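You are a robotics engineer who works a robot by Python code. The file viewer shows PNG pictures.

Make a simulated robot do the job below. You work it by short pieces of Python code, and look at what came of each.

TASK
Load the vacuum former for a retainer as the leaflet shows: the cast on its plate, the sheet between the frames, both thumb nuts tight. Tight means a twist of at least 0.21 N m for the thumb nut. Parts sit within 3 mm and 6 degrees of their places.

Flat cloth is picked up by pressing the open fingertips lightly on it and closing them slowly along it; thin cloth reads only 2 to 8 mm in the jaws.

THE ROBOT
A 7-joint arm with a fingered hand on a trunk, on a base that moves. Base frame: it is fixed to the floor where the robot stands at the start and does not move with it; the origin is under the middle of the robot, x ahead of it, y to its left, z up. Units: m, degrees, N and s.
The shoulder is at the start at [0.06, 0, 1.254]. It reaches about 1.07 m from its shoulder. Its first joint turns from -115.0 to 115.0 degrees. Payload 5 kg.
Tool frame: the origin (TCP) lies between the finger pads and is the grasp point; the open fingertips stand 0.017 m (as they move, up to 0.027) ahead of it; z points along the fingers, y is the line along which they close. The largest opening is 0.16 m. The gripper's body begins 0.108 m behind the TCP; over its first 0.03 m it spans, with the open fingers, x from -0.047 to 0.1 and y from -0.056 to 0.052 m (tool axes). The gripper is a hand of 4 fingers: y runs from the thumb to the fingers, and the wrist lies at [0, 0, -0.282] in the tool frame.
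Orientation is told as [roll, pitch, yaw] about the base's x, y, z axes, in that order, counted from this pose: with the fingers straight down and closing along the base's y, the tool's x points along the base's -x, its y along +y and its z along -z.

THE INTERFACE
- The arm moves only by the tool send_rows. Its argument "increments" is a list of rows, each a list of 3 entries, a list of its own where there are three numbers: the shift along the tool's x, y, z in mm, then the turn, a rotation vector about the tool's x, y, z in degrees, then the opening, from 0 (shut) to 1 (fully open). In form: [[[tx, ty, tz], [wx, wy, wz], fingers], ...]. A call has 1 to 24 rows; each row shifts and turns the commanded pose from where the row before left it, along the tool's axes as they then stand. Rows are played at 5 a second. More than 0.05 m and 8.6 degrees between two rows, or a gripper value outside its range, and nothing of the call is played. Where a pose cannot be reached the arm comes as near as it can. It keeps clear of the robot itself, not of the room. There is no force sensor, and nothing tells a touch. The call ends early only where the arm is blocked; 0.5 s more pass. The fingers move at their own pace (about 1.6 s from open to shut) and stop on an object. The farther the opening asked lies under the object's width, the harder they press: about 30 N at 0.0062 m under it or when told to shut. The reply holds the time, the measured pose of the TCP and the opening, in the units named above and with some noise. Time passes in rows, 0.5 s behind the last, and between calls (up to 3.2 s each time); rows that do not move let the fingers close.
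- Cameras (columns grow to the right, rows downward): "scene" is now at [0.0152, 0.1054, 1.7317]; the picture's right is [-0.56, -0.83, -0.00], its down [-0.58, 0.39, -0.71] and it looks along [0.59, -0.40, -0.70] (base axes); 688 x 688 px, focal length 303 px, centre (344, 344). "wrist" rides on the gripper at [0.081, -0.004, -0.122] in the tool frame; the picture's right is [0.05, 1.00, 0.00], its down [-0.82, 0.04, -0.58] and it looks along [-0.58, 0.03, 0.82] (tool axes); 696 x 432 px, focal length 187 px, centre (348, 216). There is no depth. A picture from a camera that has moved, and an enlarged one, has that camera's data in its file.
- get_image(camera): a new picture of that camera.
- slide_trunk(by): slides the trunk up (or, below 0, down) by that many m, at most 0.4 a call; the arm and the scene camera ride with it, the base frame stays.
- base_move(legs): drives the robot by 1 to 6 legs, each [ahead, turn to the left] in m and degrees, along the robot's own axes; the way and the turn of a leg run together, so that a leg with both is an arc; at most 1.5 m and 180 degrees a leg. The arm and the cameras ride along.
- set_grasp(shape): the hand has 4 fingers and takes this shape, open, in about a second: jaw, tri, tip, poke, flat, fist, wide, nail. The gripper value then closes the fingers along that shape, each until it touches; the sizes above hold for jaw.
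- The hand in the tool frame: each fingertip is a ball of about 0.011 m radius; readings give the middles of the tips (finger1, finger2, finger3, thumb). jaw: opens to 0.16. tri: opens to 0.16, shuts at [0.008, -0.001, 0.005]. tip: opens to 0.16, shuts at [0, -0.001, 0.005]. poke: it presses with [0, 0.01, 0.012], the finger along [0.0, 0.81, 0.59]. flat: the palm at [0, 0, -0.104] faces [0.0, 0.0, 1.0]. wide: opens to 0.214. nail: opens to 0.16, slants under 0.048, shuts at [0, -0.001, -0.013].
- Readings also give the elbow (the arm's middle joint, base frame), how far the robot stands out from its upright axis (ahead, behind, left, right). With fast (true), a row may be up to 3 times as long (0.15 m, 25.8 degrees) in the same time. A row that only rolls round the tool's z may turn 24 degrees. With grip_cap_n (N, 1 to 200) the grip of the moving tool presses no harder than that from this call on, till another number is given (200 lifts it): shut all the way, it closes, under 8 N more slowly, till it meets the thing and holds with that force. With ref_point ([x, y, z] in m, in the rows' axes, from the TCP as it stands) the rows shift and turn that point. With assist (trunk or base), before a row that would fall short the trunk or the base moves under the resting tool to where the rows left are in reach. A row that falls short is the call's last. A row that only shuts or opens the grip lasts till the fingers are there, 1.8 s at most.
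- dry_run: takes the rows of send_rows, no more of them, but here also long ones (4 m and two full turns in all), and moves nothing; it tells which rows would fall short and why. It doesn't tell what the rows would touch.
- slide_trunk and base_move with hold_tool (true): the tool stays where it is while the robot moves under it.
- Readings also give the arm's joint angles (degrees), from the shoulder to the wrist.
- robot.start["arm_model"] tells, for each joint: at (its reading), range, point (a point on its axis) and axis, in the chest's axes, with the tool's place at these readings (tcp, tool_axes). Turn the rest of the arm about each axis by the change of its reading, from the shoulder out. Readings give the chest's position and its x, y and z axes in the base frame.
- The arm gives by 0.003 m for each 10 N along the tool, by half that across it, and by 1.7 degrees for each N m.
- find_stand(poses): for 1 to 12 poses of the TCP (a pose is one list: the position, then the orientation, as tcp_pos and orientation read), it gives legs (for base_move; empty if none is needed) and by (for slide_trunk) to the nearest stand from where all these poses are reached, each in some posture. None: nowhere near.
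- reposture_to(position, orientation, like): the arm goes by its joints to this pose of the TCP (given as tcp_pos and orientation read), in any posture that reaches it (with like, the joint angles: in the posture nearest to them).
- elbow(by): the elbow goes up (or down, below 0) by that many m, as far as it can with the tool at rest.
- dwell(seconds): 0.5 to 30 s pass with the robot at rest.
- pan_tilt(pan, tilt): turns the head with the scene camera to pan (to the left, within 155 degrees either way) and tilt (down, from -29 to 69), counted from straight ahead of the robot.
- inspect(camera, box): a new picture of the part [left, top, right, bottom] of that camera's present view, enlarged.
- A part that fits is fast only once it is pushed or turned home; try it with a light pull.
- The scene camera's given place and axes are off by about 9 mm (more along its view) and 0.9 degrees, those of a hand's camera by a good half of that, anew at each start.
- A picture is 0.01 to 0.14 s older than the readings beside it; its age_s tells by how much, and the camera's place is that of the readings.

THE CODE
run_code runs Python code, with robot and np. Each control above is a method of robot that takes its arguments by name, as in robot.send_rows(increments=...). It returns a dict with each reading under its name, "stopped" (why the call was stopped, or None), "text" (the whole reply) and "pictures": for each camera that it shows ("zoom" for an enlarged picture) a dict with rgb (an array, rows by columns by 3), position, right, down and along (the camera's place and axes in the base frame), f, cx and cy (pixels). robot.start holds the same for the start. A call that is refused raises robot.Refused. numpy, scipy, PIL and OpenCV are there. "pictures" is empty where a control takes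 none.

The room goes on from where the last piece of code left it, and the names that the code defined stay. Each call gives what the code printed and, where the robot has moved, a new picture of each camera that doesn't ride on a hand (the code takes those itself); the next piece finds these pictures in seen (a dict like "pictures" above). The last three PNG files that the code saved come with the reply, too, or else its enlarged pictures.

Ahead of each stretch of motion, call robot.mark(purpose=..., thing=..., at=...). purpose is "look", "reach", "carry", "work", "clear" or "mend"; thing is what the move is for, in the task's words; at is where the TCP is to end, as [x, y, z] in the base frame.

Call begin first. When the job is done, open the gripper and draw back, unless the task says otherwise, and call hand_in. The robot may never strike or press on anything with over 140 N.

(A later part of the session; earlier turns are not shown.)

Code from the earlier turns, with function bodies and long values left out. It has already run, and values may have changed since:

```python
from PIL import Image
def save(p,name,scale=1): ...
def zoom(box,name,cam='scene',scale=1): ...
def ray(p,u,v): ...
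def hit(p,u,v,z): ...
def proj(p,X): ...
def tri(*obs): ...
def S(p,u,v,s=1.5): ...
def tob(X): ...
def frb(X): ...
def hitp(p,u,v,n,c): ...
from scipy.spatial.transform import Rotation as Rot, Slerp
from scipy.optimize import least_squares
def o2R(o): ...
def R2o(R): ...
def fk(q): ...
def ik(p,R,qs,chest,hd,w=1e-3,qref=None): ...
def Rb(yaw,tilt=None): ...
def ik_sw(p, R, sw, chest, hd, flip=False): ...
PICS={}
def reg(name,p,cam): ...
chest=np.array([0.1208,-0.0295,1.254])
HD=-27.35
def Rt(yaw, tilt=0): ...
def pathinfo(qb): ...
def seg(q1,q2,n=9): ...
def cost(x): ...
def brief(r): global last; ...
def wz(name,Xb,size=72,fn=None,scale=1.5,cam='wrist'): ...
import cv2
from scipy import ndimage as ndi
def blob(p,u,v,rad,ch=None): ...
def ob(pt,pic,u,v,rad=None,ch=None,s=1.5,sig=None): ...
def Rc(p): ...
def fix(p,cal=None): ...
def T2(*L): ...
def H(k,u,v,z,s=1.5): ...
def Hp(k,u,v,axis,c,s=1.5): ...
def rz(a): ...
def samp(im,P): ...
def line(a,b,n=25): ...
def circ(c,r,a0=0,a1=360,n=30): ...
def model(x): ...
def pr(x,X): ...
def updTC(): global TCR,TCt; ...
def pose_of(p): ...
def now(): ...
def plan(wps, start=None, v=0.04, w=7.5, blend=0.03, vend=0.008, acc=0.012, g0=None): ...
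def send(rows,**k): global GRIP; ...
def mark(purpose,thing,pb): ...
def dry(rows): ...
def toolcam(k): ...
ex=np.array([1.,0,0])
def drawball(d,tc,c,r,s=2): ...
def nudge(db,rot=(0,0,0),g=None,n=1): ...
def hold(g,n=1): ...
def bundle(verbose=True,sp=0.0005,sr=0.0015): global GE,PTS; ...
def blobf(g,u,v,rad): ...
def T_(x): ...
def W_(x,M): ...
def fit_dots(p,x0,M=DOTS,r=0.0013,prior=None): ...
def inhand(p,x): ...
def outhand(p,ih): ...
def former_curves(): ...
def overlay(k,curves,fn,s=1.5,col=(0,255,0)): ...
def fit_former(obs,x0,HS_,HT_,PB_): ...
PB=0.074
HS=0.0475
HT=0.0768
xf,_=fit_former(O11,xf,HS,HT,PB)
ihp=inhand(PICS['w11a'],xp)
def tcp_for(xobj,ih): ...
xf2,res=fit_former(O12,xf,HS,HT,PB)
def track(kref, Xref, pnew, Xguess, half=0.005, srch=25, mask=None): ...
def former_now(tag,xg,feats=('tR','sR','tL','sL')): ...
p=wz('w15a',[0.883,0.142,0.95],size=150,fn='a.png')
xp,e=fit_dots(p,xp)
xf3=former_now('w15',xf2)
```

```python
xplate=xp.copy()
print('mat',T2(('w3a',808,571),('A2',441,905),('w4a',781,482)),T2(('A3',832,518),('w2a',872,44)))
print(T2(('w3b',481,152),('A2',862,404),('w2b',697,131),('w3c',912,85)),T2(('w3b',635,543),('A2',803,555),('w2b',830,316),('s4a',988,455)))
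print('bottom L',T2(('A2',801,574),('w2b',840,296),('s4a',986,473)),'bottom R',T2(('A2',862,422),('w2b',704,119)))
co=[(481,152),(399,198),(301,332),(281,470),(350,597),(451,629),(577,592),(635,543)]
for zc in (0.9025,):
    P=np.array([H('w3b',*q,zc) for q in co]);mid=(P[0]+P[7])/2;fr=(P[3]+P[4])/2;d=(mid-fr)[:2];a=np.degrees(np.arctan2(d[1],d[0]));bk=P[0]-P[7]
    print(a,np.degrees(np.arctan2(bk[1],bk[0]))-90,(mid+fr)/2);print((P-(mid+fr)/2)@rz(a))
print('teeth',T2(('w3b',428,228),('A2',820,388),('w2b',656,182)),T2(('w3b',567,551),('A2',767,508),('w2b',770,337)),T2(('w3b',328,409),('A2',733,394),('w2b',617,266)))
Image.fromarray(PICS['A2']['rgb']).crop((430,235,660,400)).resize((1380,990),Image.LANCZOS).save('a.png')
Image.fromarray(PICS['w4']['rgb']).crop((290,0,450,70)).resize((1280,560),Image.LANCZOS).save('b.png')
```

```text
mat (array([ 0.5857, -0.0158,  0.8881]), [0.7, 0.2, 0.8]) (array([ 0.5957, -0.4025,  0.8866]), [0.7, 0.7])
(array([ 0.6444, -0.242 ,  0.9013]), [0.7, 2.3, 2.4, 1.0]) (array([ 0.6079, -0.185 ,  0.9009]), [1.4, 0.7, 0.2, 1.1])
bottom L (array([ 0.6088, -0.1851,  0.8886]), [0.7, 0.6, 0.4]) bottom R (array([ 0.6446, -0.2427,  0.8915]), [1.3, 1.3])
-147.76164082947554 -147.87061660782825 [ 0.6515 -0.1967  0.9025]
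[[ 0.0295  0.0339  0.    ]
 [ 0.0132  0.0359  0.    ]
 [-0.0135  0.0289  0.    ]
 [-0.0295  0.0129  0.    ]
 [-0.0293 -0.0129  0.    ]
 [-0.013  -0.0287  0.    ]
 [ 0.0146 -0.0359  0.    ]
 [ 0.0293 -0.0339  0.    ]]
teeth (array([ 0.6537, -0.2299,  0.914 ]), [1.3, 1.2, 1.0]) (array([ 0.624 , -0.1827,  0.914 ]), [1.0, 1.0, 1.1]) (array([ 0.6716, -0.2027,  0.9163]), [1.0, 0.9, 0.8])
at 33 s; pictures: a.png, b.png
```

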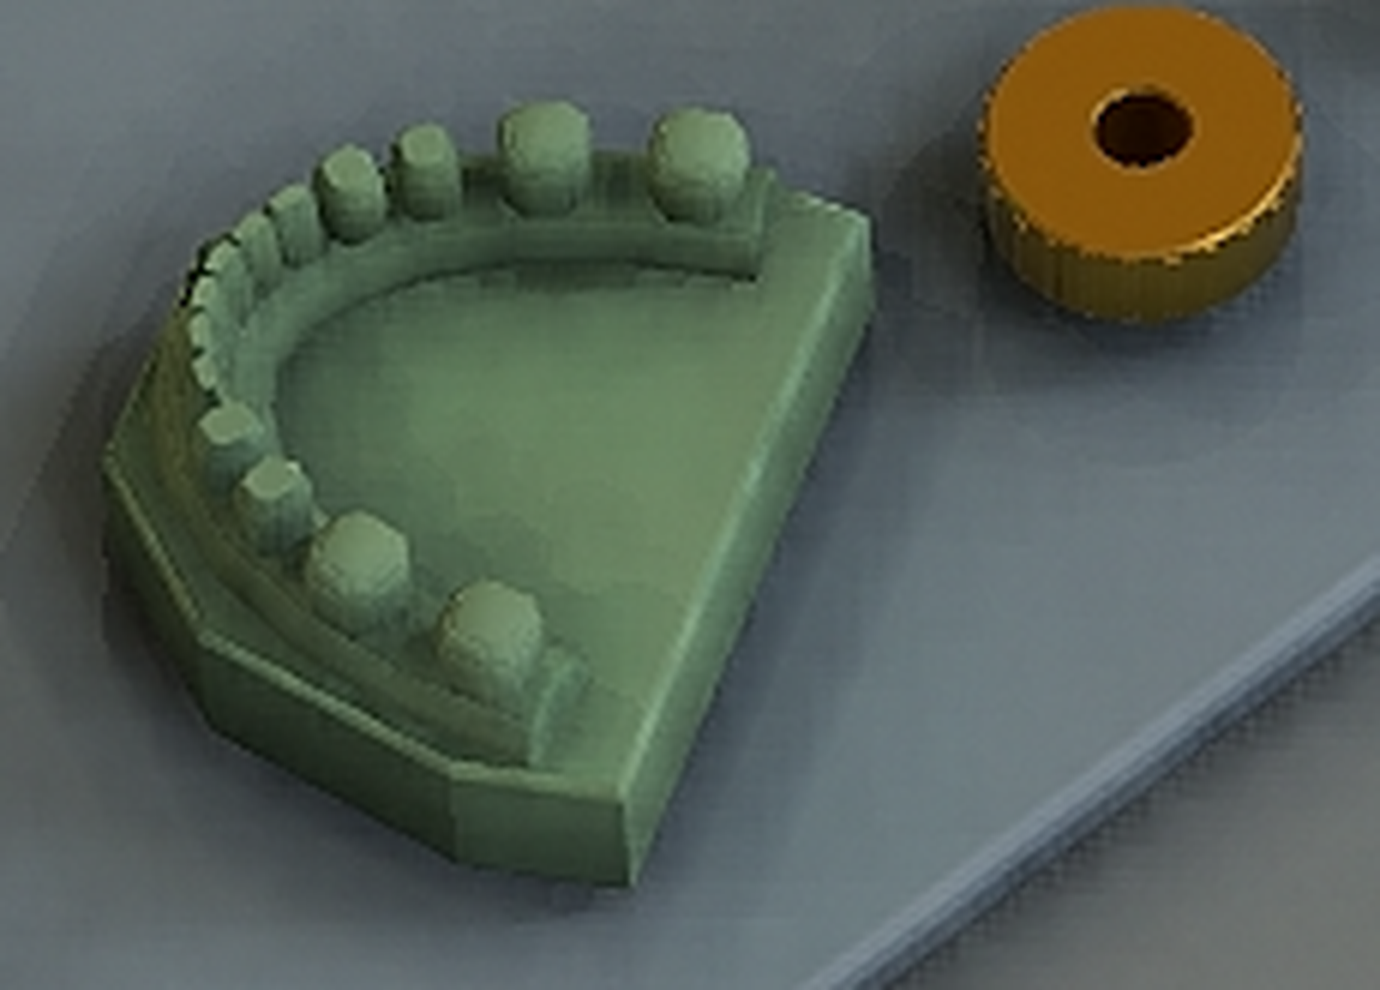

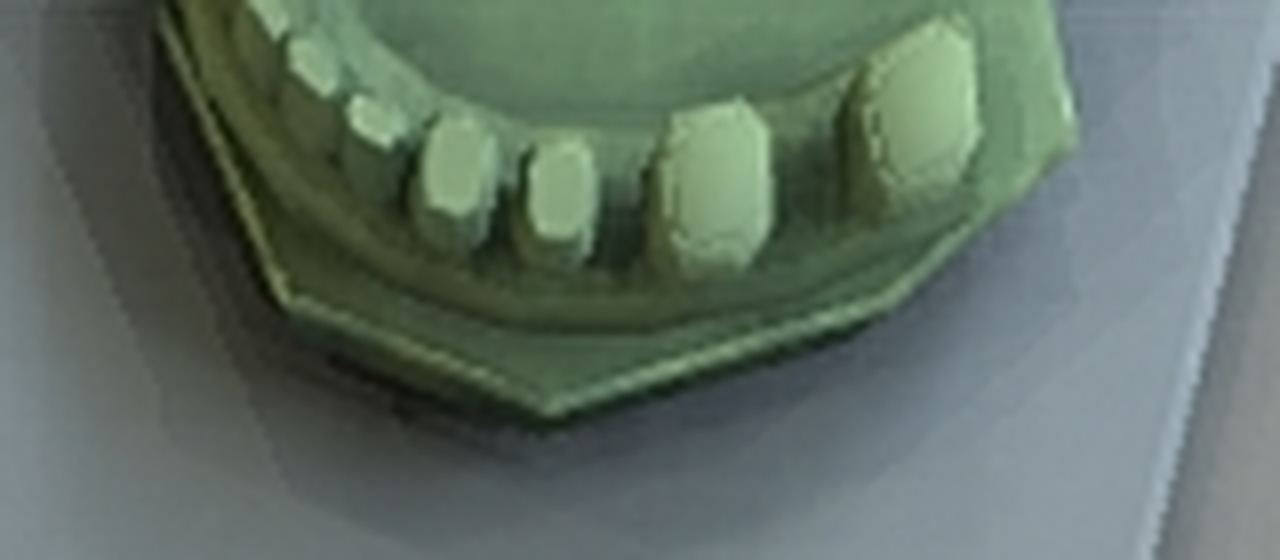

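```python
w15=reg('w15',robot.get_image(camera='wrist')['pictures']['wrist'],'w');save(w15,'a.png',1.5)
for k,L in (('w3',[(309,365),(324,306),(778,317),(740,267)]),('w4',[(280,375),(350,309),(790,319),(719,265)]),('w11',[(281,374),(372,311),(731,305),(644,256)])):
    print(k,[hitp(toolcam(k),u/1.5,v/1.5,ex,x)[1:].round(4) for (u,v),x in zip(L,(.0165,.0145,.0435,.042))])
print('w7a f1',[hitp(toolcam('w7a'),u/1.5,v/1.5,ex,x)[1:].round(4) for u,v,x in[(948,296,.0435),(736,183,.042)]])
# heater: lower right front corner and lower edge
print('heater BR',T2(('A1',541,283),('sz1',754,362),('w11',52,243)))
for k in('w11','w12','w15'):
    q=fix(PICS[k]);print(k,[ (proj(q,W_(xf2,(du,-0.056,0.103)))*1.5).round(0) for du in(0.076,0.08)],[ (proj(q,W_(xf2,(du,0.0,0.103)))*1.5).round(0) for du in(0.076,0.08)])
p=wz('w15h',tob(W_(xf2,(0.078,-0.02,0.10))),size=260,fn='b.png')
```

```text
w3 [array([-0.0668, -0.0592]), array([-0.0838, -0.0224]), array([ 0.0655, -0.0619]), array([ 0.0804, -0.0245])]
w4 [array([-0.0725, -0.0638]), array([-0.0723, -0.0238]), array([ 0.0682, -0.0626]), array([ 0.0728, -0.0236])]
w11 [array([-0.0725, -0.0634]), array([-0.063 , -0.0245]), array([ 0.0561, -0.0567]), array([ 0.0459, -0.0183])]
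w7a f1 [array([ 0.0456, -0.0529]), array([ 0.0306, -0.0162])]
heater BR (array([0.9597, 0.084 , 1.0427]), [0.6, 0.9, 0.7])
w11 [array([ 39., 250.]), array([ 19., 249.])] [array([198., 413.]), array([185., 413.])]
w12 [array([-17., 269.]), array([-43., 268.])] [array([192., 454.]), array([177., 454.])]
w15 [array([-40., 282.]), array([-67., 280.])] [array([184., 467.]), array([169., 467.])]
at 33 s; pictures: a.png, b.png
```

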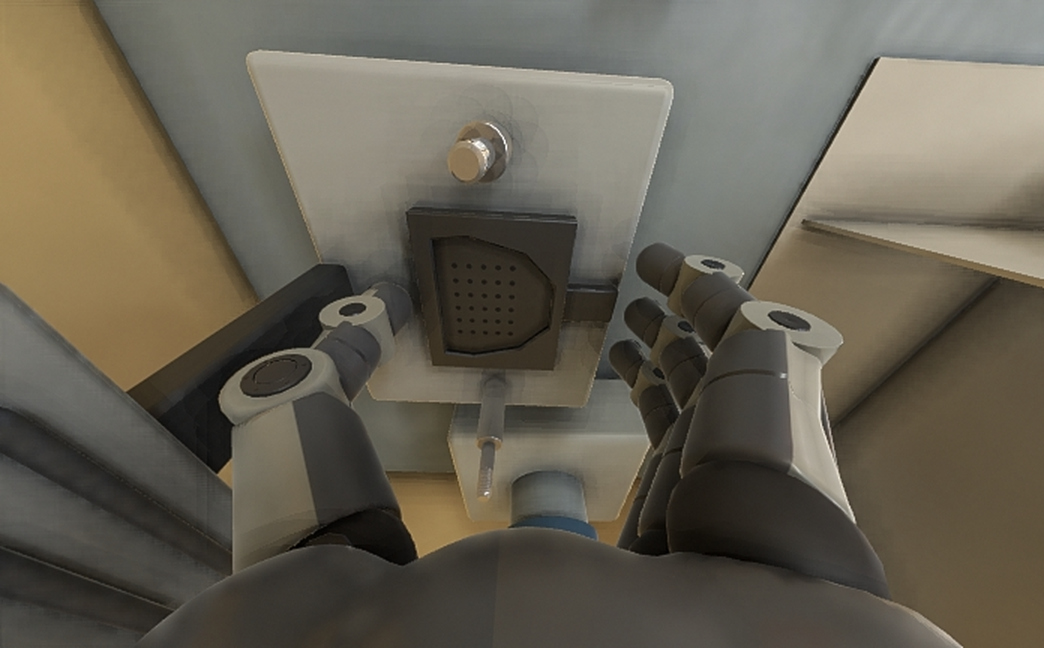

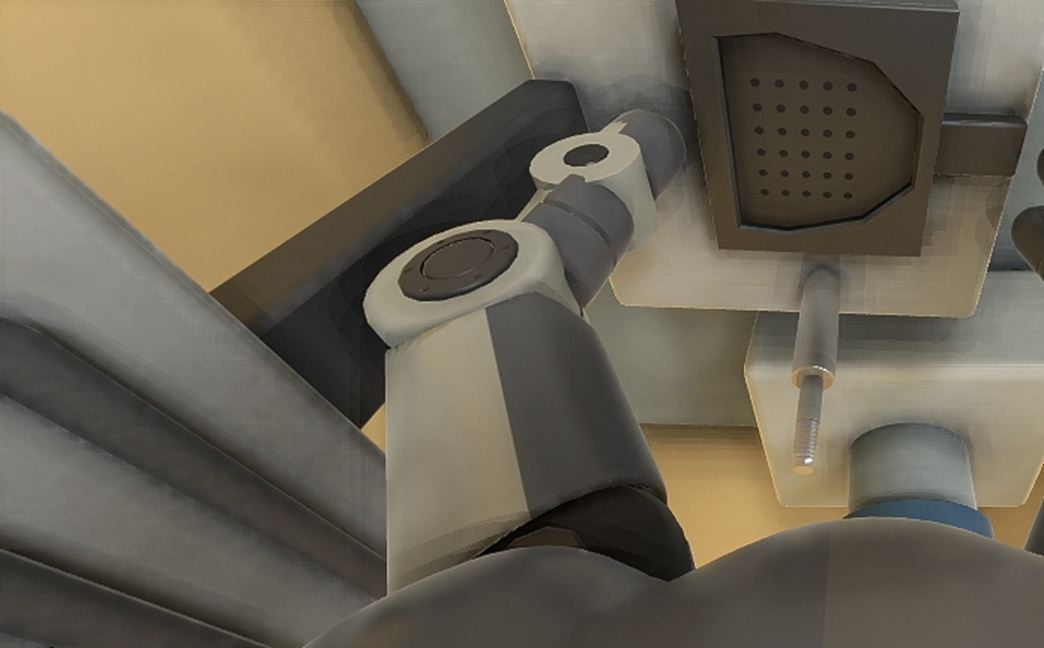

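```python
def dry(rows):
    k=int(np.ceil(len(rows)/24));out=[]
    for i in range(0,len(rows),k):
        t=np.zeros(3);R=np.eye(3)
        for a in rows[i:i+k]: t=t+R@np.array(a[0]);R=R@Rot.from_rotvec(a[1],degrees=True).as_matrix()
        out.append([t.tolist(),Rot.from_matrix(R).as_rotvec(degrees=True).tolist(),rows[i][2]])
    print(len(rows),robot.dry_run(increments=out)['text'])
t,R=now();tb=tob(t)
rows1,tr1=plan([(tb+[-0.002,0,0.016],R,0.715),([0.835,0.142,1.015],R,0.715),([0.825,0.125,1.06],Rb(84),0.68),([0.80,-0.04,1.06],Rb(52),0.6),([0.715,-0.165,1.02],Rb(-8),0.52),([0.6515,-0.1967,0.95],Rb(-57.8),0.48)],v=0.035,blend=0.012,acc=0.006,w=8);print(tr1);dry(rows1)
for sw in(10,20,30,40):
  for z_ in(0.95,0.907): print(sw,z_,ik_sw(frb([0.6515,-0.1967,z_]),Rb(-57.8),sw,chest,HD,True)[0].round(0))
```

```text
[[ 0.8666  0.142   0.9683]
 [ 0.8628  0.142   0.9792]
 [ 0.8527  0.142   0.9936]
 [ 0.8382  0.1414  1.0124]
 [ 0.8297  0.1329  1.039 ]
 [ 0.8232  0.1131  1.06  ]
 [ 0.818   0.0785  1.06  ]
 [ 0.8127  0.0439  1.06  ]
 [ 0.8075  0.0093  1.06  ]
 [ 0.8022 -0.0252  1.06  ]
 [ 0.7935 -0.0495  1.0569]
 [ 0.7822 -0.0662  1.0516]
 [ 0.7709 -0.0828  1.0463]
 [ 0.7595 -0.0995  1.041 ]
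 [ 0.7482 -0.1162  1.0356]
 [ 0.7369 -0.1328  1.0303]
 [ 0.7256 -0.1495  1.025 ]
 [ 0.7144 -0.1646  1.0189]
 [ 0.7041 -0.1704  1.008 ]
 [ 0.6944 -0.1753  0.9973]
 [ 0.6857 -0.1796  0.9877]
 [ 0.678  -0.1835  0.9792]
 [ 0.6713 -0.1868  0.9718]
 [ 0.6655 -0.1897  0.9654]
 [ 0.6607 -0.1921  0.9601]
 [ 0.6568 -0.1941  0.9558]
 [ 0.6538 -0.1955  0.9526]
 [ 0.6515 -0.1967  0.95  ]]
28 every row is in reach
fingertips at the last pose, as now bent (base frame): [[0.597, -0.377, 0.943], [0.604, -0.406, 0.943], [0.608, -0.436, 0.943], [0.468, -0.432, 0.945]]
10 0.95 [ 31.  38.  16. 110. 172. -40. 149.]
10 0.907 [ 30.  43.  15. 109. 169. -35. 149.]
20 0.95 [ 43.  41.  31. 110. 158. -44. 162.]
20 0.907 [ 41.  46.  28. 109. 153. -39. 164.]
30 0.95 [ 52.  46.  44. 110. 146. -50. 174.]
30 0.907 [ 50.  51.  40. 109. 141. -46. 175.]
40 0.95 [  59.   53.   54.  110.  138.  -58. -177.]
40 0.907 [  57.   57.   50.  109.  133.  -54. -176.]
at 33 s; pictures: scene
```

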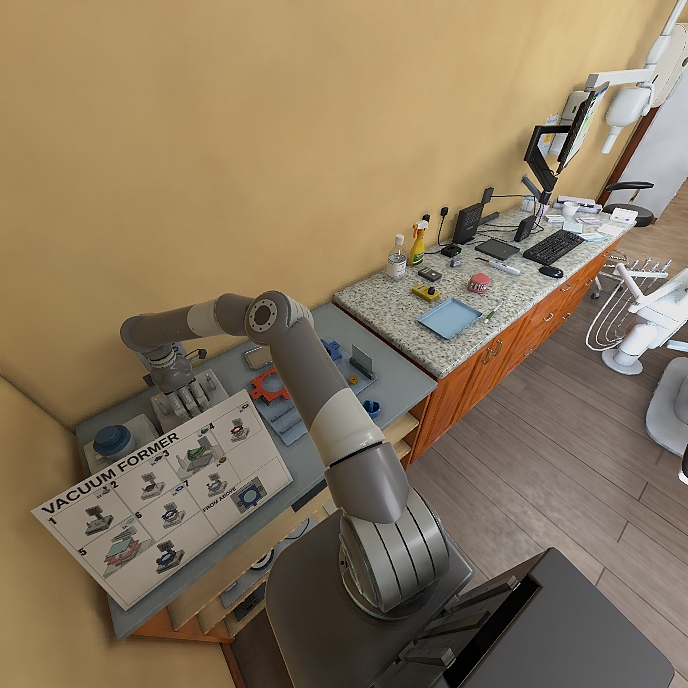

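```python
mark('clear','plate',[0.825,0.115,1.06])
rows1,tr1=plan([(tb+[-0.002,0,0.016],R,0.715),([0.835,0.142,1.015],R,0.715),([0.825,0.115,1.06],Rb(82),0.68)],v=0.03,blend=0.01,acc=0.007,vend=0.018);send(rows1)
mark('reach','cast',[0.6515,-0.1967,0.907])
rows1,tr1=plan([([0.80,-0.04,1.06],Rb(50),0.6),([0.715,-0.165,1.02],Rb(-8),0.52),([0.6515,-0.1967,0.95],Rb(-57.8),0.48)],v=0.035,blend=0.03,acc=0.014,w=8.2);print(len(rows1));r=send(rows1)
p=wz('w16a',[0.6515,-0.1967,0.905],size=100,fn='a.png')
save(reg('w16',robot.get_image(camera='wrist')['pictures']['wrist'],'w'),'b.png',1.5)
wz('s16',[0.883,0.142,0.96],size=80,fn='c.png',cam='scene')
```

```text
t 34.9 tcp_b [0.8254 0.1137 1.0582] ori [-0.2, 0.3, 60.5] w 0.1083 q [17.6, 57.8, 58.7, 77.9, 154.6, -84.9, 70.8] elb [ 0.5  -0.1   1.44] chz 1.2523 stop None
 actual [0.8261 0.1146 1.0597] [-0.16  0.21 81.85] tips [[0.0295, 0.0632, 0.0072], [-0.0005, 0.0652, 0.0068], [-0.0298, 0.064, 0.0068], [0.0005, -0.0662, 0.0044]]
21
t 39.4 tcp_b [ 0.6508 -0.1969  0.9487] ori [0.1, 0.1, -78.8] w 0.0777 q [48.0, 44.0, 37.7, 109.9, 151.3, -46.8, 168.1] elb [ 0.37 -0.21  1.51] chz 1.2536 stop None
 actual [ 0.6522 -0.1962  0.9494] [  0.08   0.11 -57.56] tips [[0.0305, 0.0494, 0.0055], [0.0003, 0.0499, 0.0062], [-0.0298, 0.0485, 0.0057], [0.0002, -0.0518, 0.004]]
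at 39 s; pictures: scene, a.png, b.png, c.png
```

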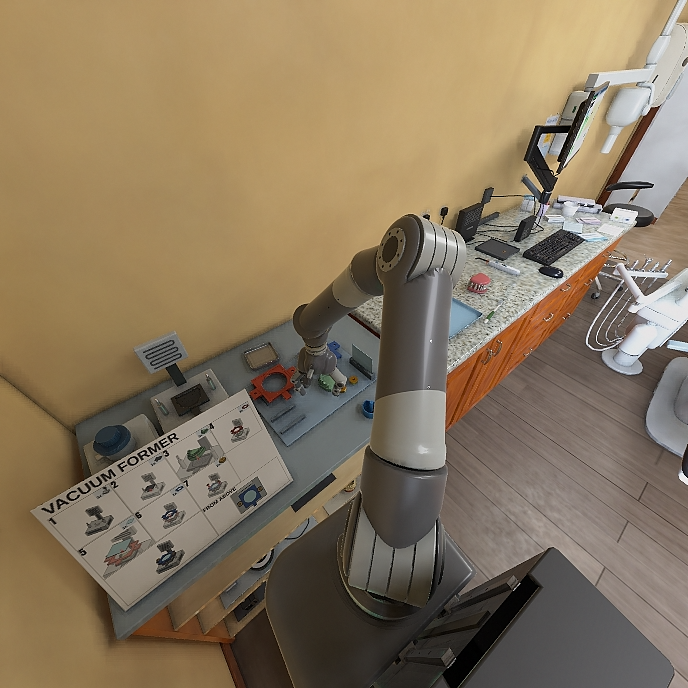

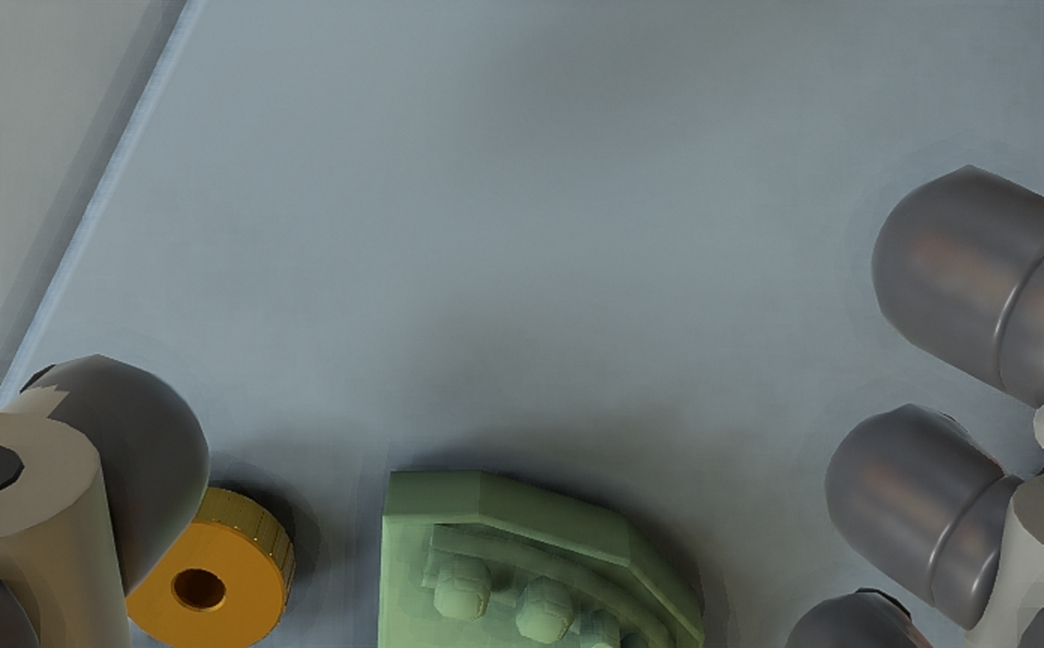

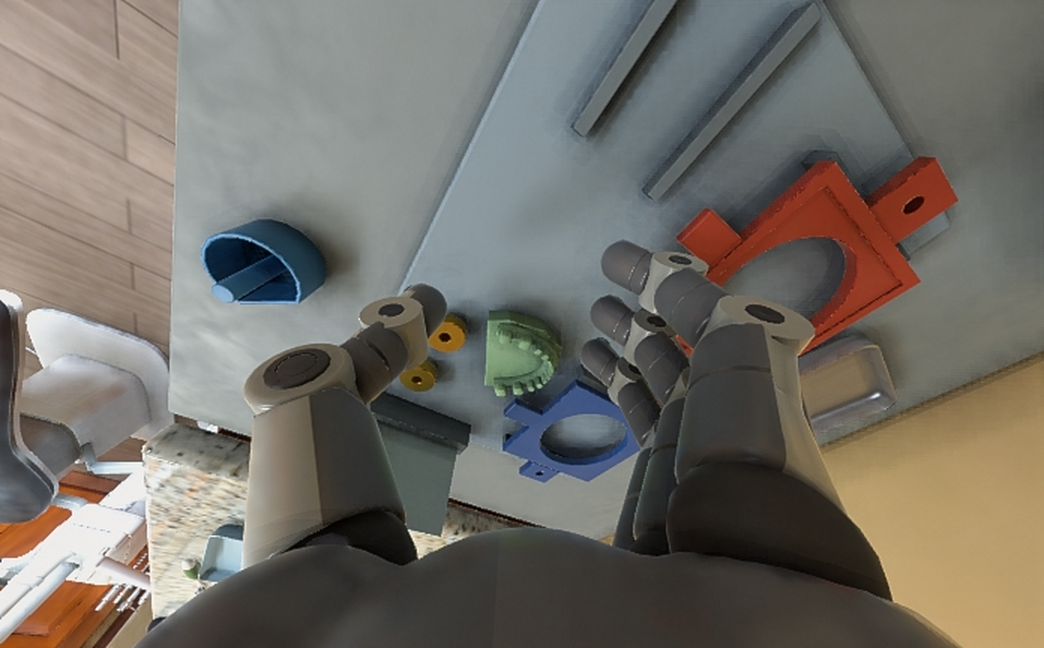

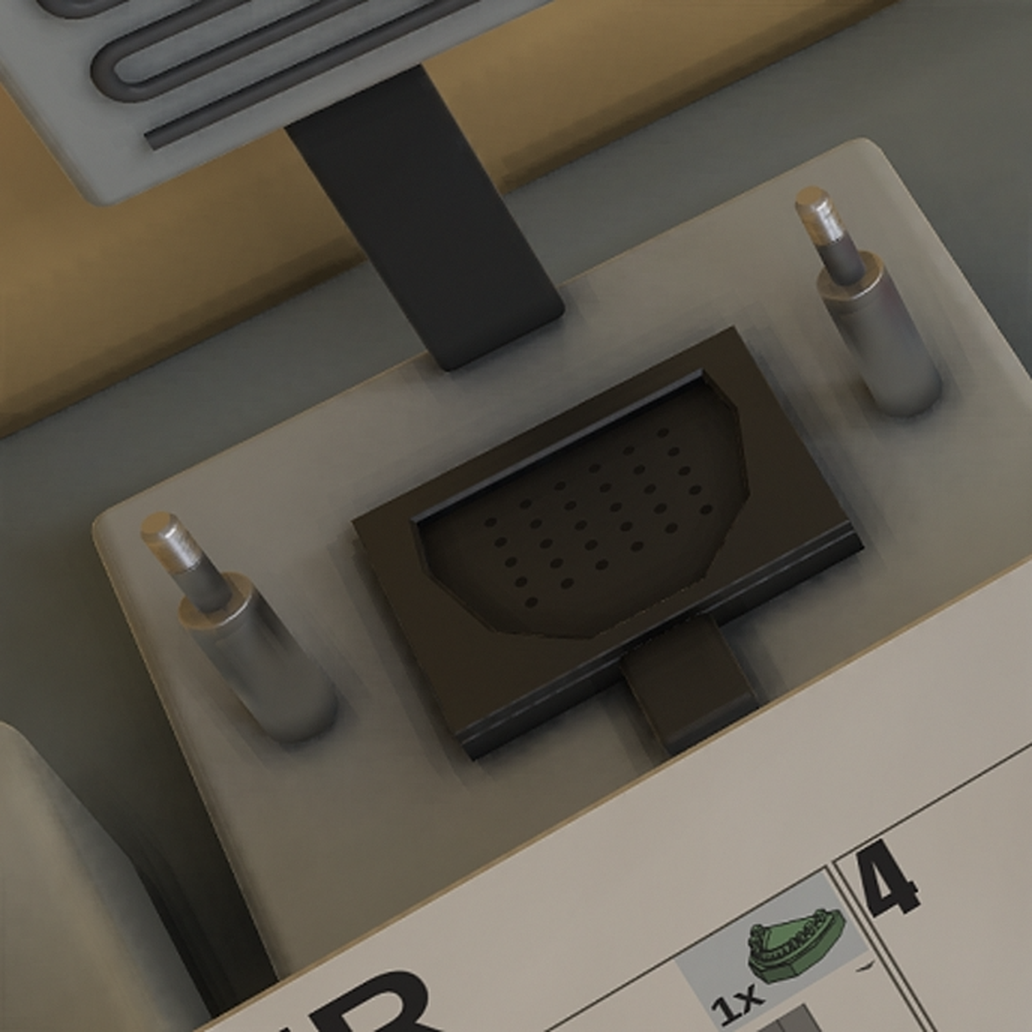

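```python
q=fix(PICS['w16']);print({k:v for k,v in PICS['w16'].items() if k!='rgb'})
for n in('nutL','nutR','redL','blueR','cR','cL'):print(n,PTS[n],proj(q,frb(PTS[n]))*1.5)
print(H('w16',444,338,0.903),H('w16',913,205,0.909),H('w16',488,322,0.901),H('w16',486,386,0.901))
wz('s16b',[0.65,-0.21,0.92],size=100,fn='a.png',cam='scene')
save(robot.get_image(camera='wrist')['pictures']['wrist'],'b.png',1.5)
```

```text
{'position': array([ 0.5173, -0.3411,  1.0721]), 'right': array([0.9695, 0.2452, 0.0022]), 'down': array([ 0.1993, -0.7927,  0.5761]), 'along': array([ 0.143 , -0.5581, -0.8174]), 'f': 187.2, 'cx': 348.0, 'cy': 216.0, 'age_s': 0.03, 'cam': 'w'}
nutL [ 0.6355 -0.2682  0.9031] [448.1209 335.3017]
nutR [ 0.6367 -0.3232  0.9034] [419.698  377.9557]
redL [ 0.8008 -0.0325  0.91  ] [917.3427 203.0937]
blueR [ 0.8089 -0.3763  0.9098] [541.5952 472.284 ]
cR [ 0.6447 -0.2422  0.9031] [476.0688 317.9599]
cL [ 0.6084 -0.1849  0.901 ] [472.2295 221.4174]
[ 0.6341 -0.2725  0.903 ] [ 0.8013 -0.0336  0.909 ] [ 0.6542 -0.2415  0.901 ] [ 0.6889 -0.3013  0.901 ]
at 39 s; pictures: a.png, b.png
```

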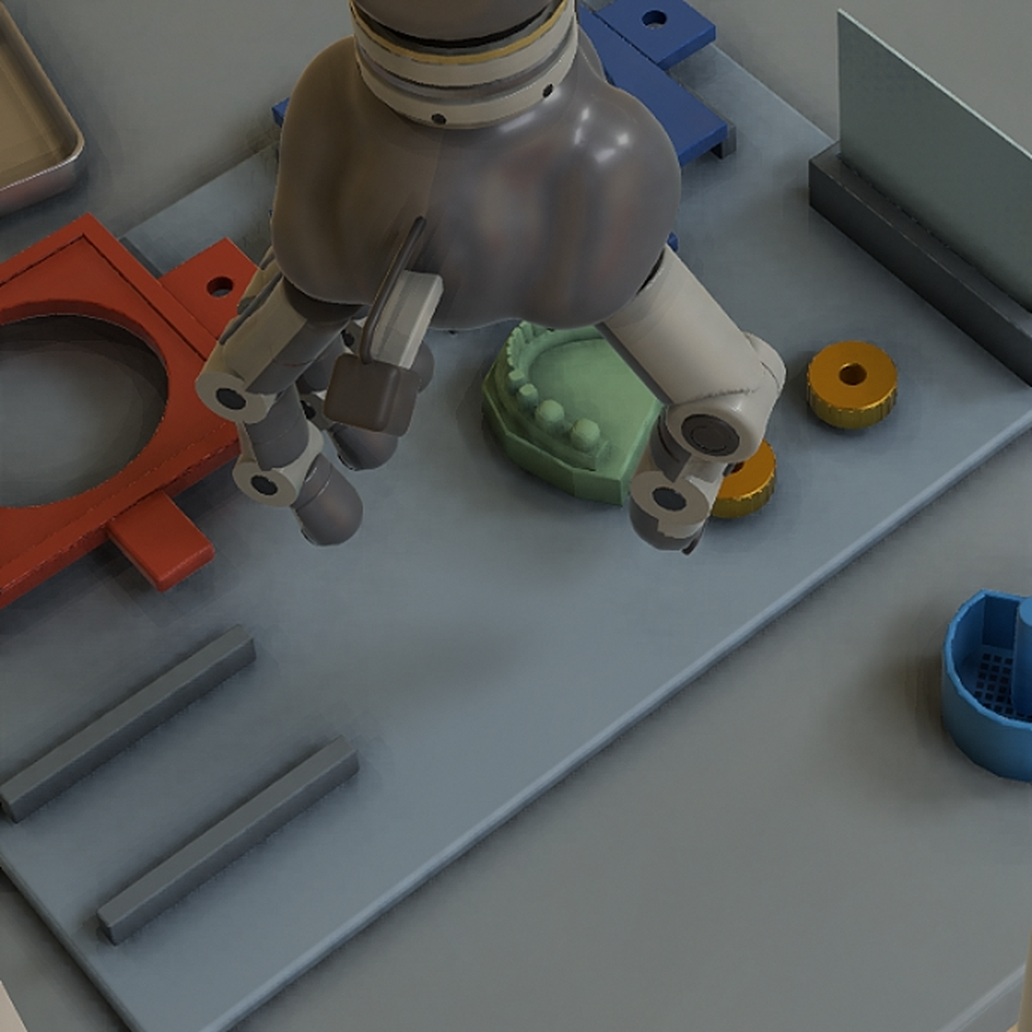

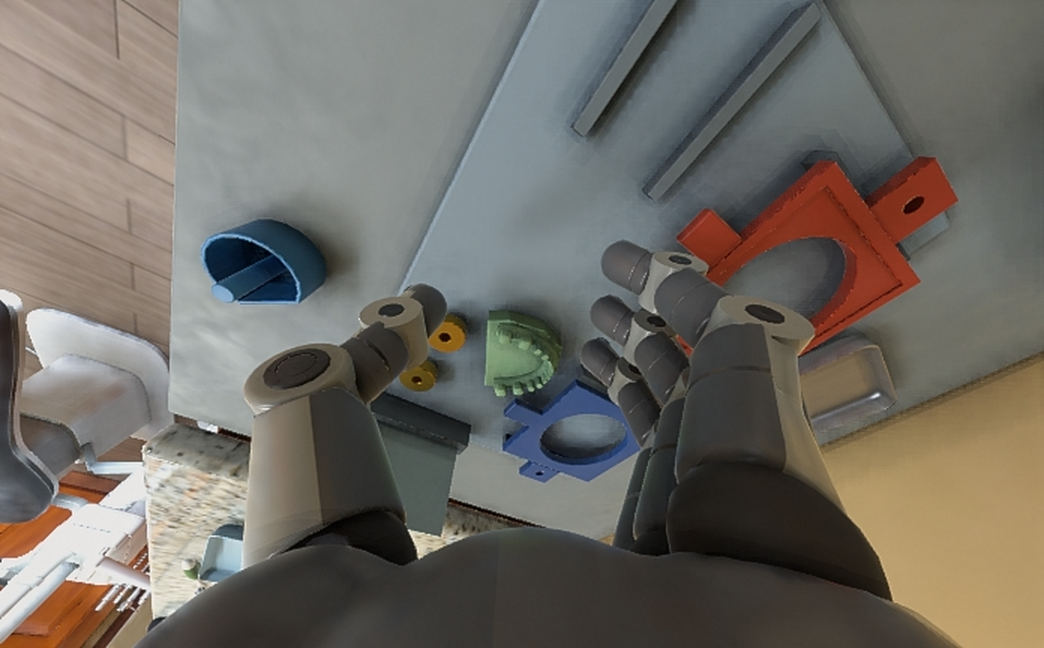

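```python
wz('w16b',[0.70,-0.27,0.905],size=90,fn='a.png')
wz('w16c',[0.655,-0.29,0.905],size=72,fn='b.png')
wz('w16d',[0.80,-0.07,0.91],size=130,fn='c.png')
```

```text
at 39 s; pictures: a.png, b.png, c.png
```

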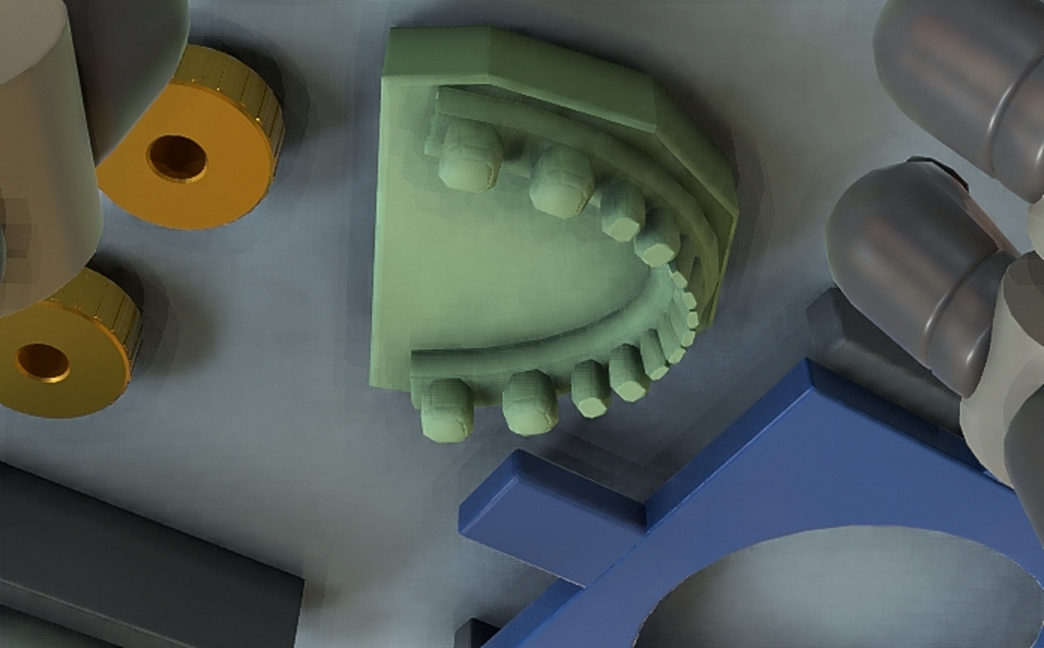

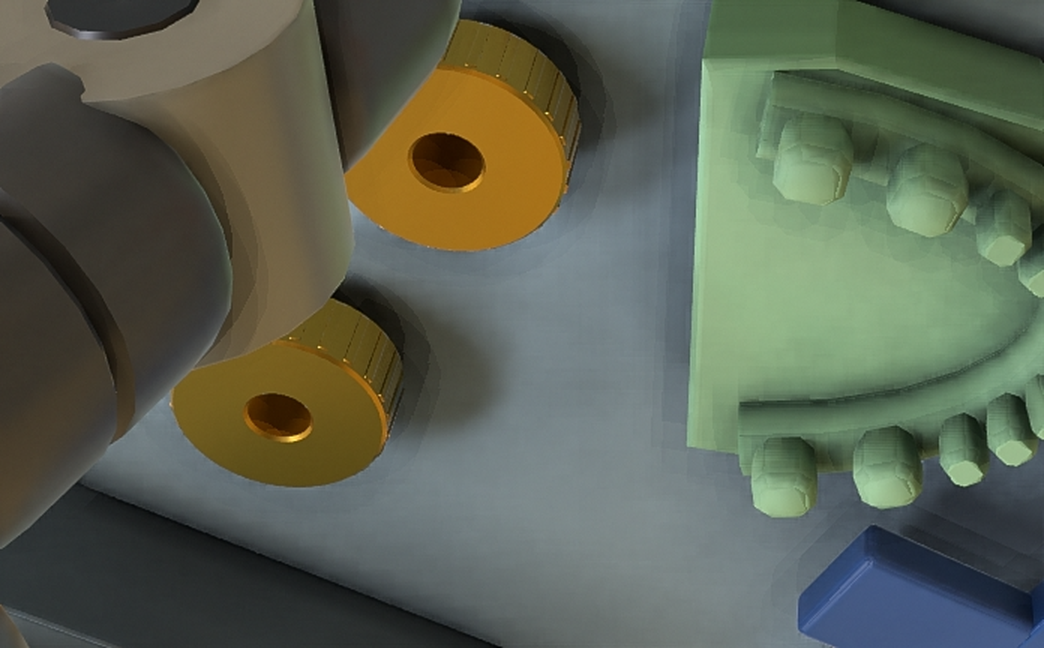

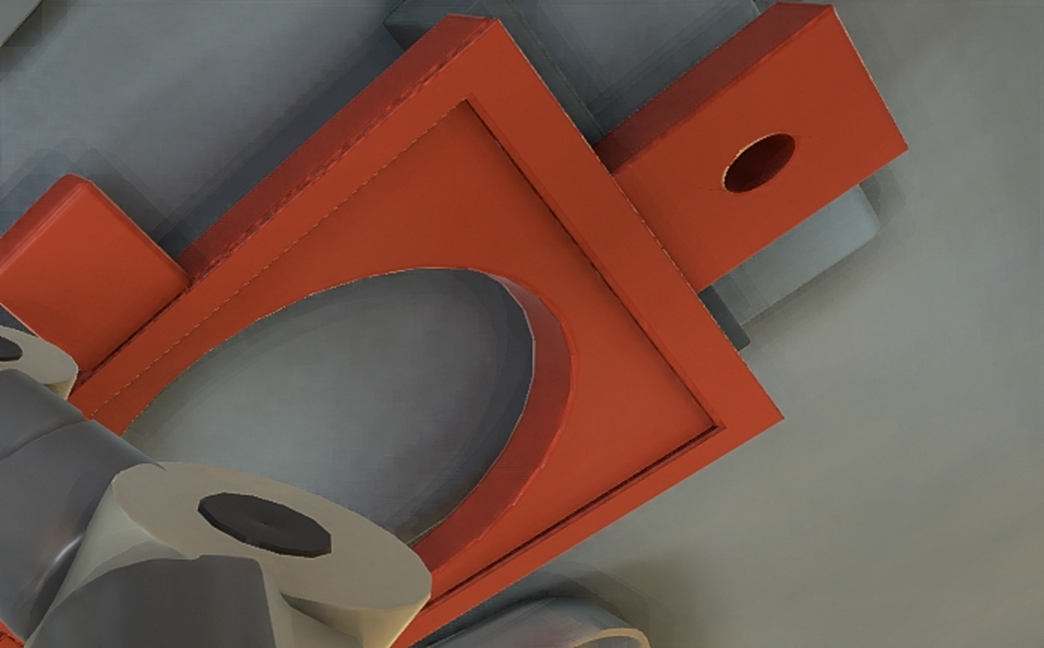

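```python
ob('nutL','w16c',447,162,sig=1.2);ob('nutR','w16c',278,417,sig=1.2);ob('redL','w16d',759,162,sig=1.0);ob('rBL','w16d',784,418,sig=1.5);ob('bFL','w16b',812,386,sig=2);ob('blueR','w16',538,473,sig=0.6)
ob('redR','s16b',221,286,13,0);ob('nutR','s16b',852,374,14,0);ob('blueR','s16b',654,18,13,2)
for k,u,v in[('w12d',467,370)]:ob('postR',k,u,v,sig=1.5)
ob('shR','w12d',524.5,335,sig=1.5);ob('postL','w12c',497.5,576,sig=1.2);ob('shL','w12c',523.5,327,sig=1.2)
updTC();print(TCt)
bundle()
CO=np.array([(0.028,0.034),(0.012,0.036),(-0.015,0.029),(-0.031,0.013),(-0.031,-0.013),(-0.015,-0.029),(0.012,-0.036),(0.028,-0.034)])
def fit_pts(obs,x0,lev=0.2):
    def f(y): return np.r_[np.concatenate([(proj(fix(PICS[k]),W_(y,M))-np.array([u,v])/1.5) for M,k,u,v in obs]),y[3:5]/lev]
    s=least_squares(f,x0,x_scale=[1e-3]*3+[1]*3);return s.x,s.fun.round(1)
HC=0.013
OC=[((*CO[7],HC),'w16b',383,79),((*CO[6],HC),'w16b',491,76),((*CO[5],HC),'w16b',654,133),((*CO[4],HC),'w16b',738,213),((*CO[3],HC),'w16b',712,328),((*CO[0],HC),'w16b',370,387),((*CO[7],0),'w16b',391,27),((*CO[6],0),'w16b',493,26),((*CO[5],0),'w16b',650,73),((*CO[7],0),'s16b',622,504)]
xc,res=fit_pts(OC,[0.697,-0.256,0.888,0,0,-147.8]);print(xc,res)
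```

```text
[ 0.0805 -0.0043 -0.1234]
w [ 1.2858 -0.6429 -1.426 ] [ 0.129   0.0113 -0.1447] sd [0.4433 0.8411 1.1408] s [ 2.1612  9.2597 -4.9502] [ 0.1531 -0.5967  0.4449] rms 0.47532024565960723
base [-0.6019 -0.2913  0.2907]
w11c [-0.4  0.1  0.1] [-0.02 -0.04 -0.03]
w11d [-0.4  0.1  0.1] [-0.02 -0.04 -0.03]
w12c [ 0.  -0.2 -0.4] [-0.01  0.01  0.03]
w12d [ 0.  -0.2 -0.4] [-0.01  0.01  0.03]
w16 [ 0.1 -0.3  0.2] [ 0.01 -0.01  0.05]
w16b [ 0.1 -0.3  0.2] [ 0.01 -0.01  0.05]
w16c [ 0.1 -0.3  0.2] [ 0.01 -0.01  0.05]
w16d [ 0.1 -0.3  0.2] [ 0.01 -0.01  0.05]
w2a [-0.4  0.3  0.2] [ 0.01 -0.01 -0.01]
w2b [-0.4  0.3  0.2] [ 0.01 -0.01 -0.01]
w3a [ 0.1 -0.4 -0.3] [ 0.1   0.02 -0.03]
w3b [ 0.1 -0.4 -0.3] [ 0.1   0.02 -0.03]
w3c [ 0.1 -0.4 -0.3] [ 0.1   0.02 -0.03]
w4 [-0.  -0.2  0.2] [ 0.04 -0.   -0.02]
w4a [-0.  -0.2  0.2] [ 0.04 -0.   -0.02]
w4b [-0.  -0.2  0.2] [ 0.04 -0.   -0.02]
w5a [0.2 0.4 0.3] [-0.03  0.03  0.  ]
w6a [ 0.5  0.3 -0.4] [-0.03  0.04 -0.02]
wz0 [-0.2 -0.   0. ] [-0.06 -0.03  0.03]
wz1 [-0.2 -0.   0. ] [-0.06 -0.03  0.03]
redL [ 0.7997 -0.0334  0.9106] [0.6 0.4 1.4]
redR [ 0.8031 -0.1812  0.9106] [0.5 0.4 1.4]
blueL [ 0.8043 -0.2292  0.9104] [0.6 0.5 1.5]
blueR [ 0.8072 -0.377   0.9109] [0.8 0.6 1.6]
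nutR [ 0.6354 -0.3239  0.9043] [0.5 0.5 1.5]
nutL [ 0.6343 -0.269   0.9039] [0.4 0.4 1.5]
dBR [ 0.6794 -0.089   0.9084] [0.4 0.4 1.3]
dFR [ 0.6495 -0.0897  0.9084] [0.4 0.4 1.3]
dBL [ 0.6784 -0.047   0.9084] [0.4 0.4 1.3]
dFL [ 0.6486 -0.0476  0.9084] [0.4 0.4 1.3]
vBL [0.8974 0.1552 0.9428] [1.  0.6 1.6]
vBR [0.8969 0.1253 0.9428] [0.8 0.5 1.4]
vC [0.8824 0.1406 0.9426] [0.9 0.6 1.6]
vFL [0.8677 0.1558 0.9426] [0.9 0.6 1.6]
vFR [0.8671 0.1259 0.9427] [0.9 0.5 1.6]
pBR [ 0.6988 -0.114   0.9116] [0.5 0.4 1.4]
pBL [ 0.6968 -0.0209  0.9117] [0.5 0.4 1.4]
pFL [ 0.6191 -0.0229  0.9119] [0.4 0.5 1.4]
rBR [ 0.8609 -0.1646  0.9118] [0.9 0.6 1.6]
rBL [ 0.859  -0.0472  0.9113] [0.8 0.5 1.4]
rFL [ 0.7402 -0.05    0.9127] [0.8 0.6 1.6]
bBR [ 0.8653 -0.36    0.9102] [1.3 1.  1.9]
bBL [ 0.8638 -0.2432  0.9095] [1.  0.6 1.7]
bFL [ 0.746  -0.2456  0.9105] [0.6 0.5 1.5]
bFR [ 0.7493 -0.3632  0.9082] [1.  0.9 2. ]
shB [ 0.7062 -0.3796  0.9887] [0.9 0.7 1.8]
shF [ 0.6065 -0.3805  0.9919] [0.9 1.2 1.9]
cR [ 0.6437 -0.2429  0.9036] [0.5 0.5 1.5]
cL [ 0.6075 -0.1857  0.9015] [0.5 0.4 1.5]
postR [0.8809 0.0668 1.0194] [0.6 0.5 1.4]
postL [0.884  0.2144 1.0194] [0.7 0.7 1.4]
pinR [0.9075 0.1041 0.9481] [1.7 0.8 2.1]
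pinL [0.9086 0.1757 0.9479] [1.8 0.8 2.1]
shR [0.8807 0.0666 0.9902] [0.6 0.5 1.4]
shL [0.8841 0.2141 0.9903] [0.7 0.7 1.4]
baR [0.8809 0.0667 0.9441] [0.7 0.5 1.9]
[('cL', 'A3', array([-1.7,  0.1])), ('postR', 'A4', array([-1.4,  1.7])), ('baR', 'A4', array([ 2.5, -0.8])), ('shR', 'w12d', array([ 2.3, -0.2])), ('bFL', 'w16b', array([0.6, 1.9])), ('rBL', 'w4', array([-1.8,  0.5]))]
[   0.6938   -0.2534    0.8907   -0.0166    0.0402 -150.5679] [-0.3 -1.7 -1.6 -0.8  2.3 -4.2  0.8  0.1 -0.5 -0.8 -0.8 -1.2 -0.3  2.3
 -1.1  1.9  1.4  4.4 -0.1 -0.2 -0.1  0.2]
at 39 s; pictures: none, as the robot has not moved
```

```python
print('rail',H('w16b',833,288,0.890),H('w16b',807,320,0.890),H('w16b',838,312,0.902))
print('blue tab',H('w16b',519,473,0.910),H('w16b',460,535,0.910),H('w16b',648,531,0.910))
mark('reach','cast',[0.695,-0.2527,0.908])
r=robot.set_grasp(shape='tip');brief(r);print(r['fingertips']);GRIP=1.0
save(reg('w17',robot.get_image(camera='wrist')['pictures']['wrist'],'w'),'b.png',1.5)
wz('s17',[0.68,-0.18,0.98],size=115,fn='a.png',cam='scene')
```

```text
rail [ 0.749  -0.2385  0.89  ] [ 0.7505 -0.2474  0.89  ] [ 0.7442 -0.235   0.902 ]
blue tab [ 0.7177 -0.2944  0.91  ] [ 0.7188 -0.3158  0.91  ] [ 0.7474 -0.294   0.91  ]
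t 40.3 tcp_b [ 0.6507 -0.1968  0.949 ] ori [0.2, 0.1, -78.7] w 0.1601 q [48.1, 44.0, 37.7, 109.9, 151.3, -46.8, 168.0] elb [ 0.37 -0.21  1.51] chz 1.2536 stop None
[[0.0307, 0.1182, -0.0086], [0.0, 0.089, 0.0071], [-0.0304, 0.1197, -0.0094], [0.0001, -0.09, 0.0062]]
at 40 s; pictures: scene, b.png, a.png
```

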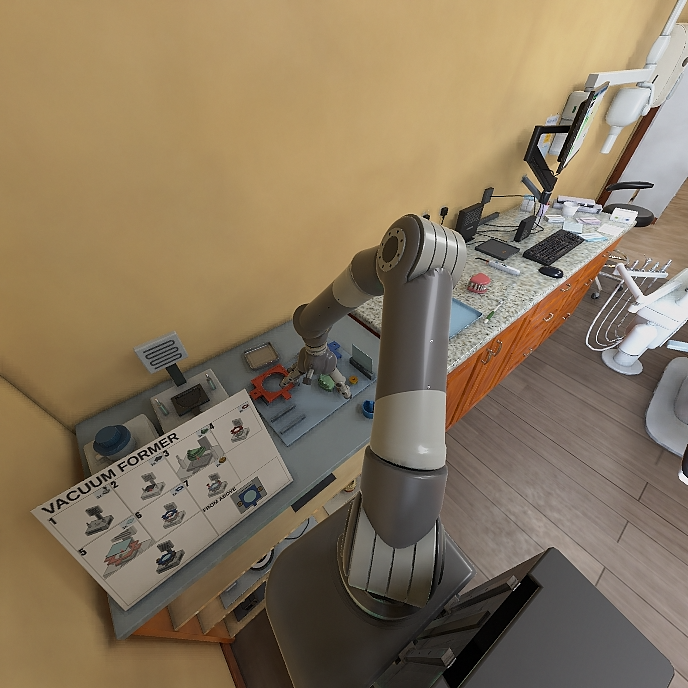

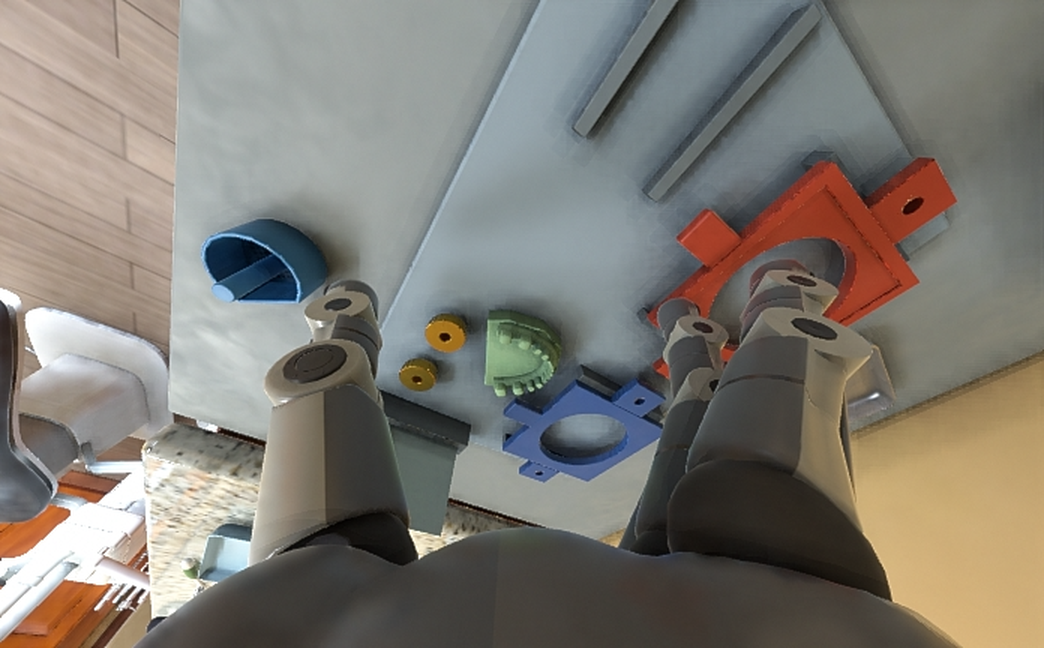

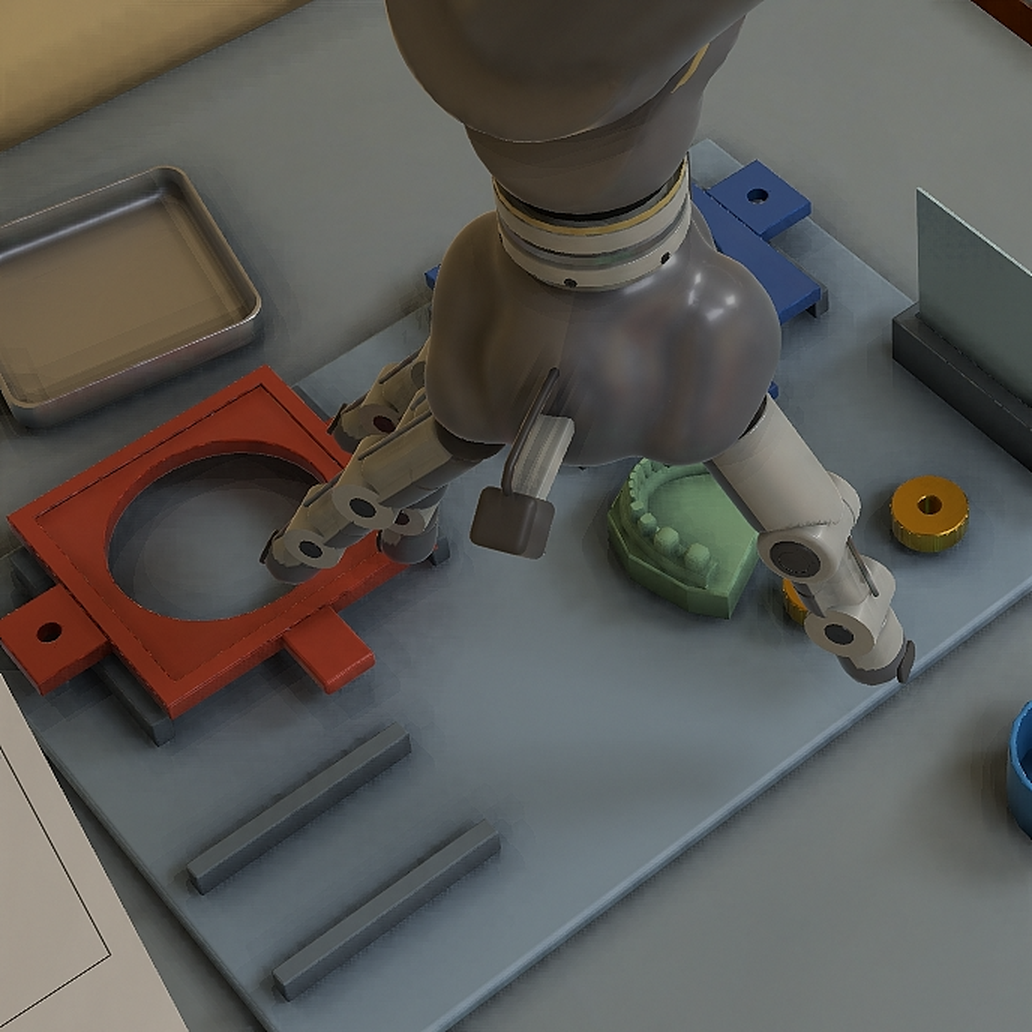

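```python
TCt=np.array([0.0805,-0.004,-0.1225])
print('thumb PIP',[hitp(toolcam(k),u/1.5,v/1.5,ex,.0165)[1:].round(4) for k,u,v in[('w16',297,368),('w17',313,364)]])
Rg=Rb(-150.6+90+13)@Rot.from_euler('x',-2,degrees=True).as_matrix()
pg=tob(W_(xc,(-0.0005,0.0015,0)));pg[2]=0.9115
for n,tp in dict(thumb=(0,-0.046,0.006),f2=(0,0.045,0.007),f1=(0.03,0.119,-0.009),f3=(-0.03,0.119,-0.009)).items(): print(n,pg+tob(Rg@np.array(tp)))
rows,tr=plan([(pg+[0,0,0.034],Rg,0.45),(pg+[0,0,0.016],Rg,0.45)],v=0.018,blend=0.008,acc=0.005,vend=0.004);print(tr);r=send(rows+hold(0.45,0))
p=wz('w18a',pg,size=190,fn='a.png')
```

```text
thumb PIP [array([-0.0697, -0.0597]), array([-0.066 , -0.0576])]
thumb [ 0.6612 -0.2853  0.9039]
f2 [ 0.7284 -0.224   0.9061]
f1 [ 0.7624 -0.1523  0.9246]
f3 [ 0.8028 -0.1966  0.9246]
[[ 0.655  -0.2002  0.9494]
 [ 0.6607 -0.208   0.9488]
 [ 0.6693 -0.2196  0.948 ]
 [ 0.6787 -0.2324  0.9471]
 [ 0.6865 -0.243   0.9463]
 [ 0.6924 -0.2509  0.945 ]
 [ 0.6947 -0.254   0.9405]
 [ 0.695  -0.2545  0.9352]
 [ 0.695  -0.2545  0.9314]
 [ 0.695  -0.2545  0.9275]]
t 42.8 tcp_b [ 0.6932 -0.2537  0.9265] ori [1.7, 0.0, -69.1] w 0.0642 q [50.9, 53.6, 39.6, 97.3, 150.1, -52.4, 154.6] elb [ 0.38 -0.25  1.46] chz 1.2539 stop None
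 actual [ 0.6938 -0.2529  0.9272] [  1.69   0.04 -47.93] tips [[0.03, 0.1242, -0.0129], [-0.0002, 0.0389, 0.0056], [-0.0309, 0.1231, -0.0133], [0.0001, -0.0485, 0.0039]]
at 43 s; pictures: scene, a.png
```

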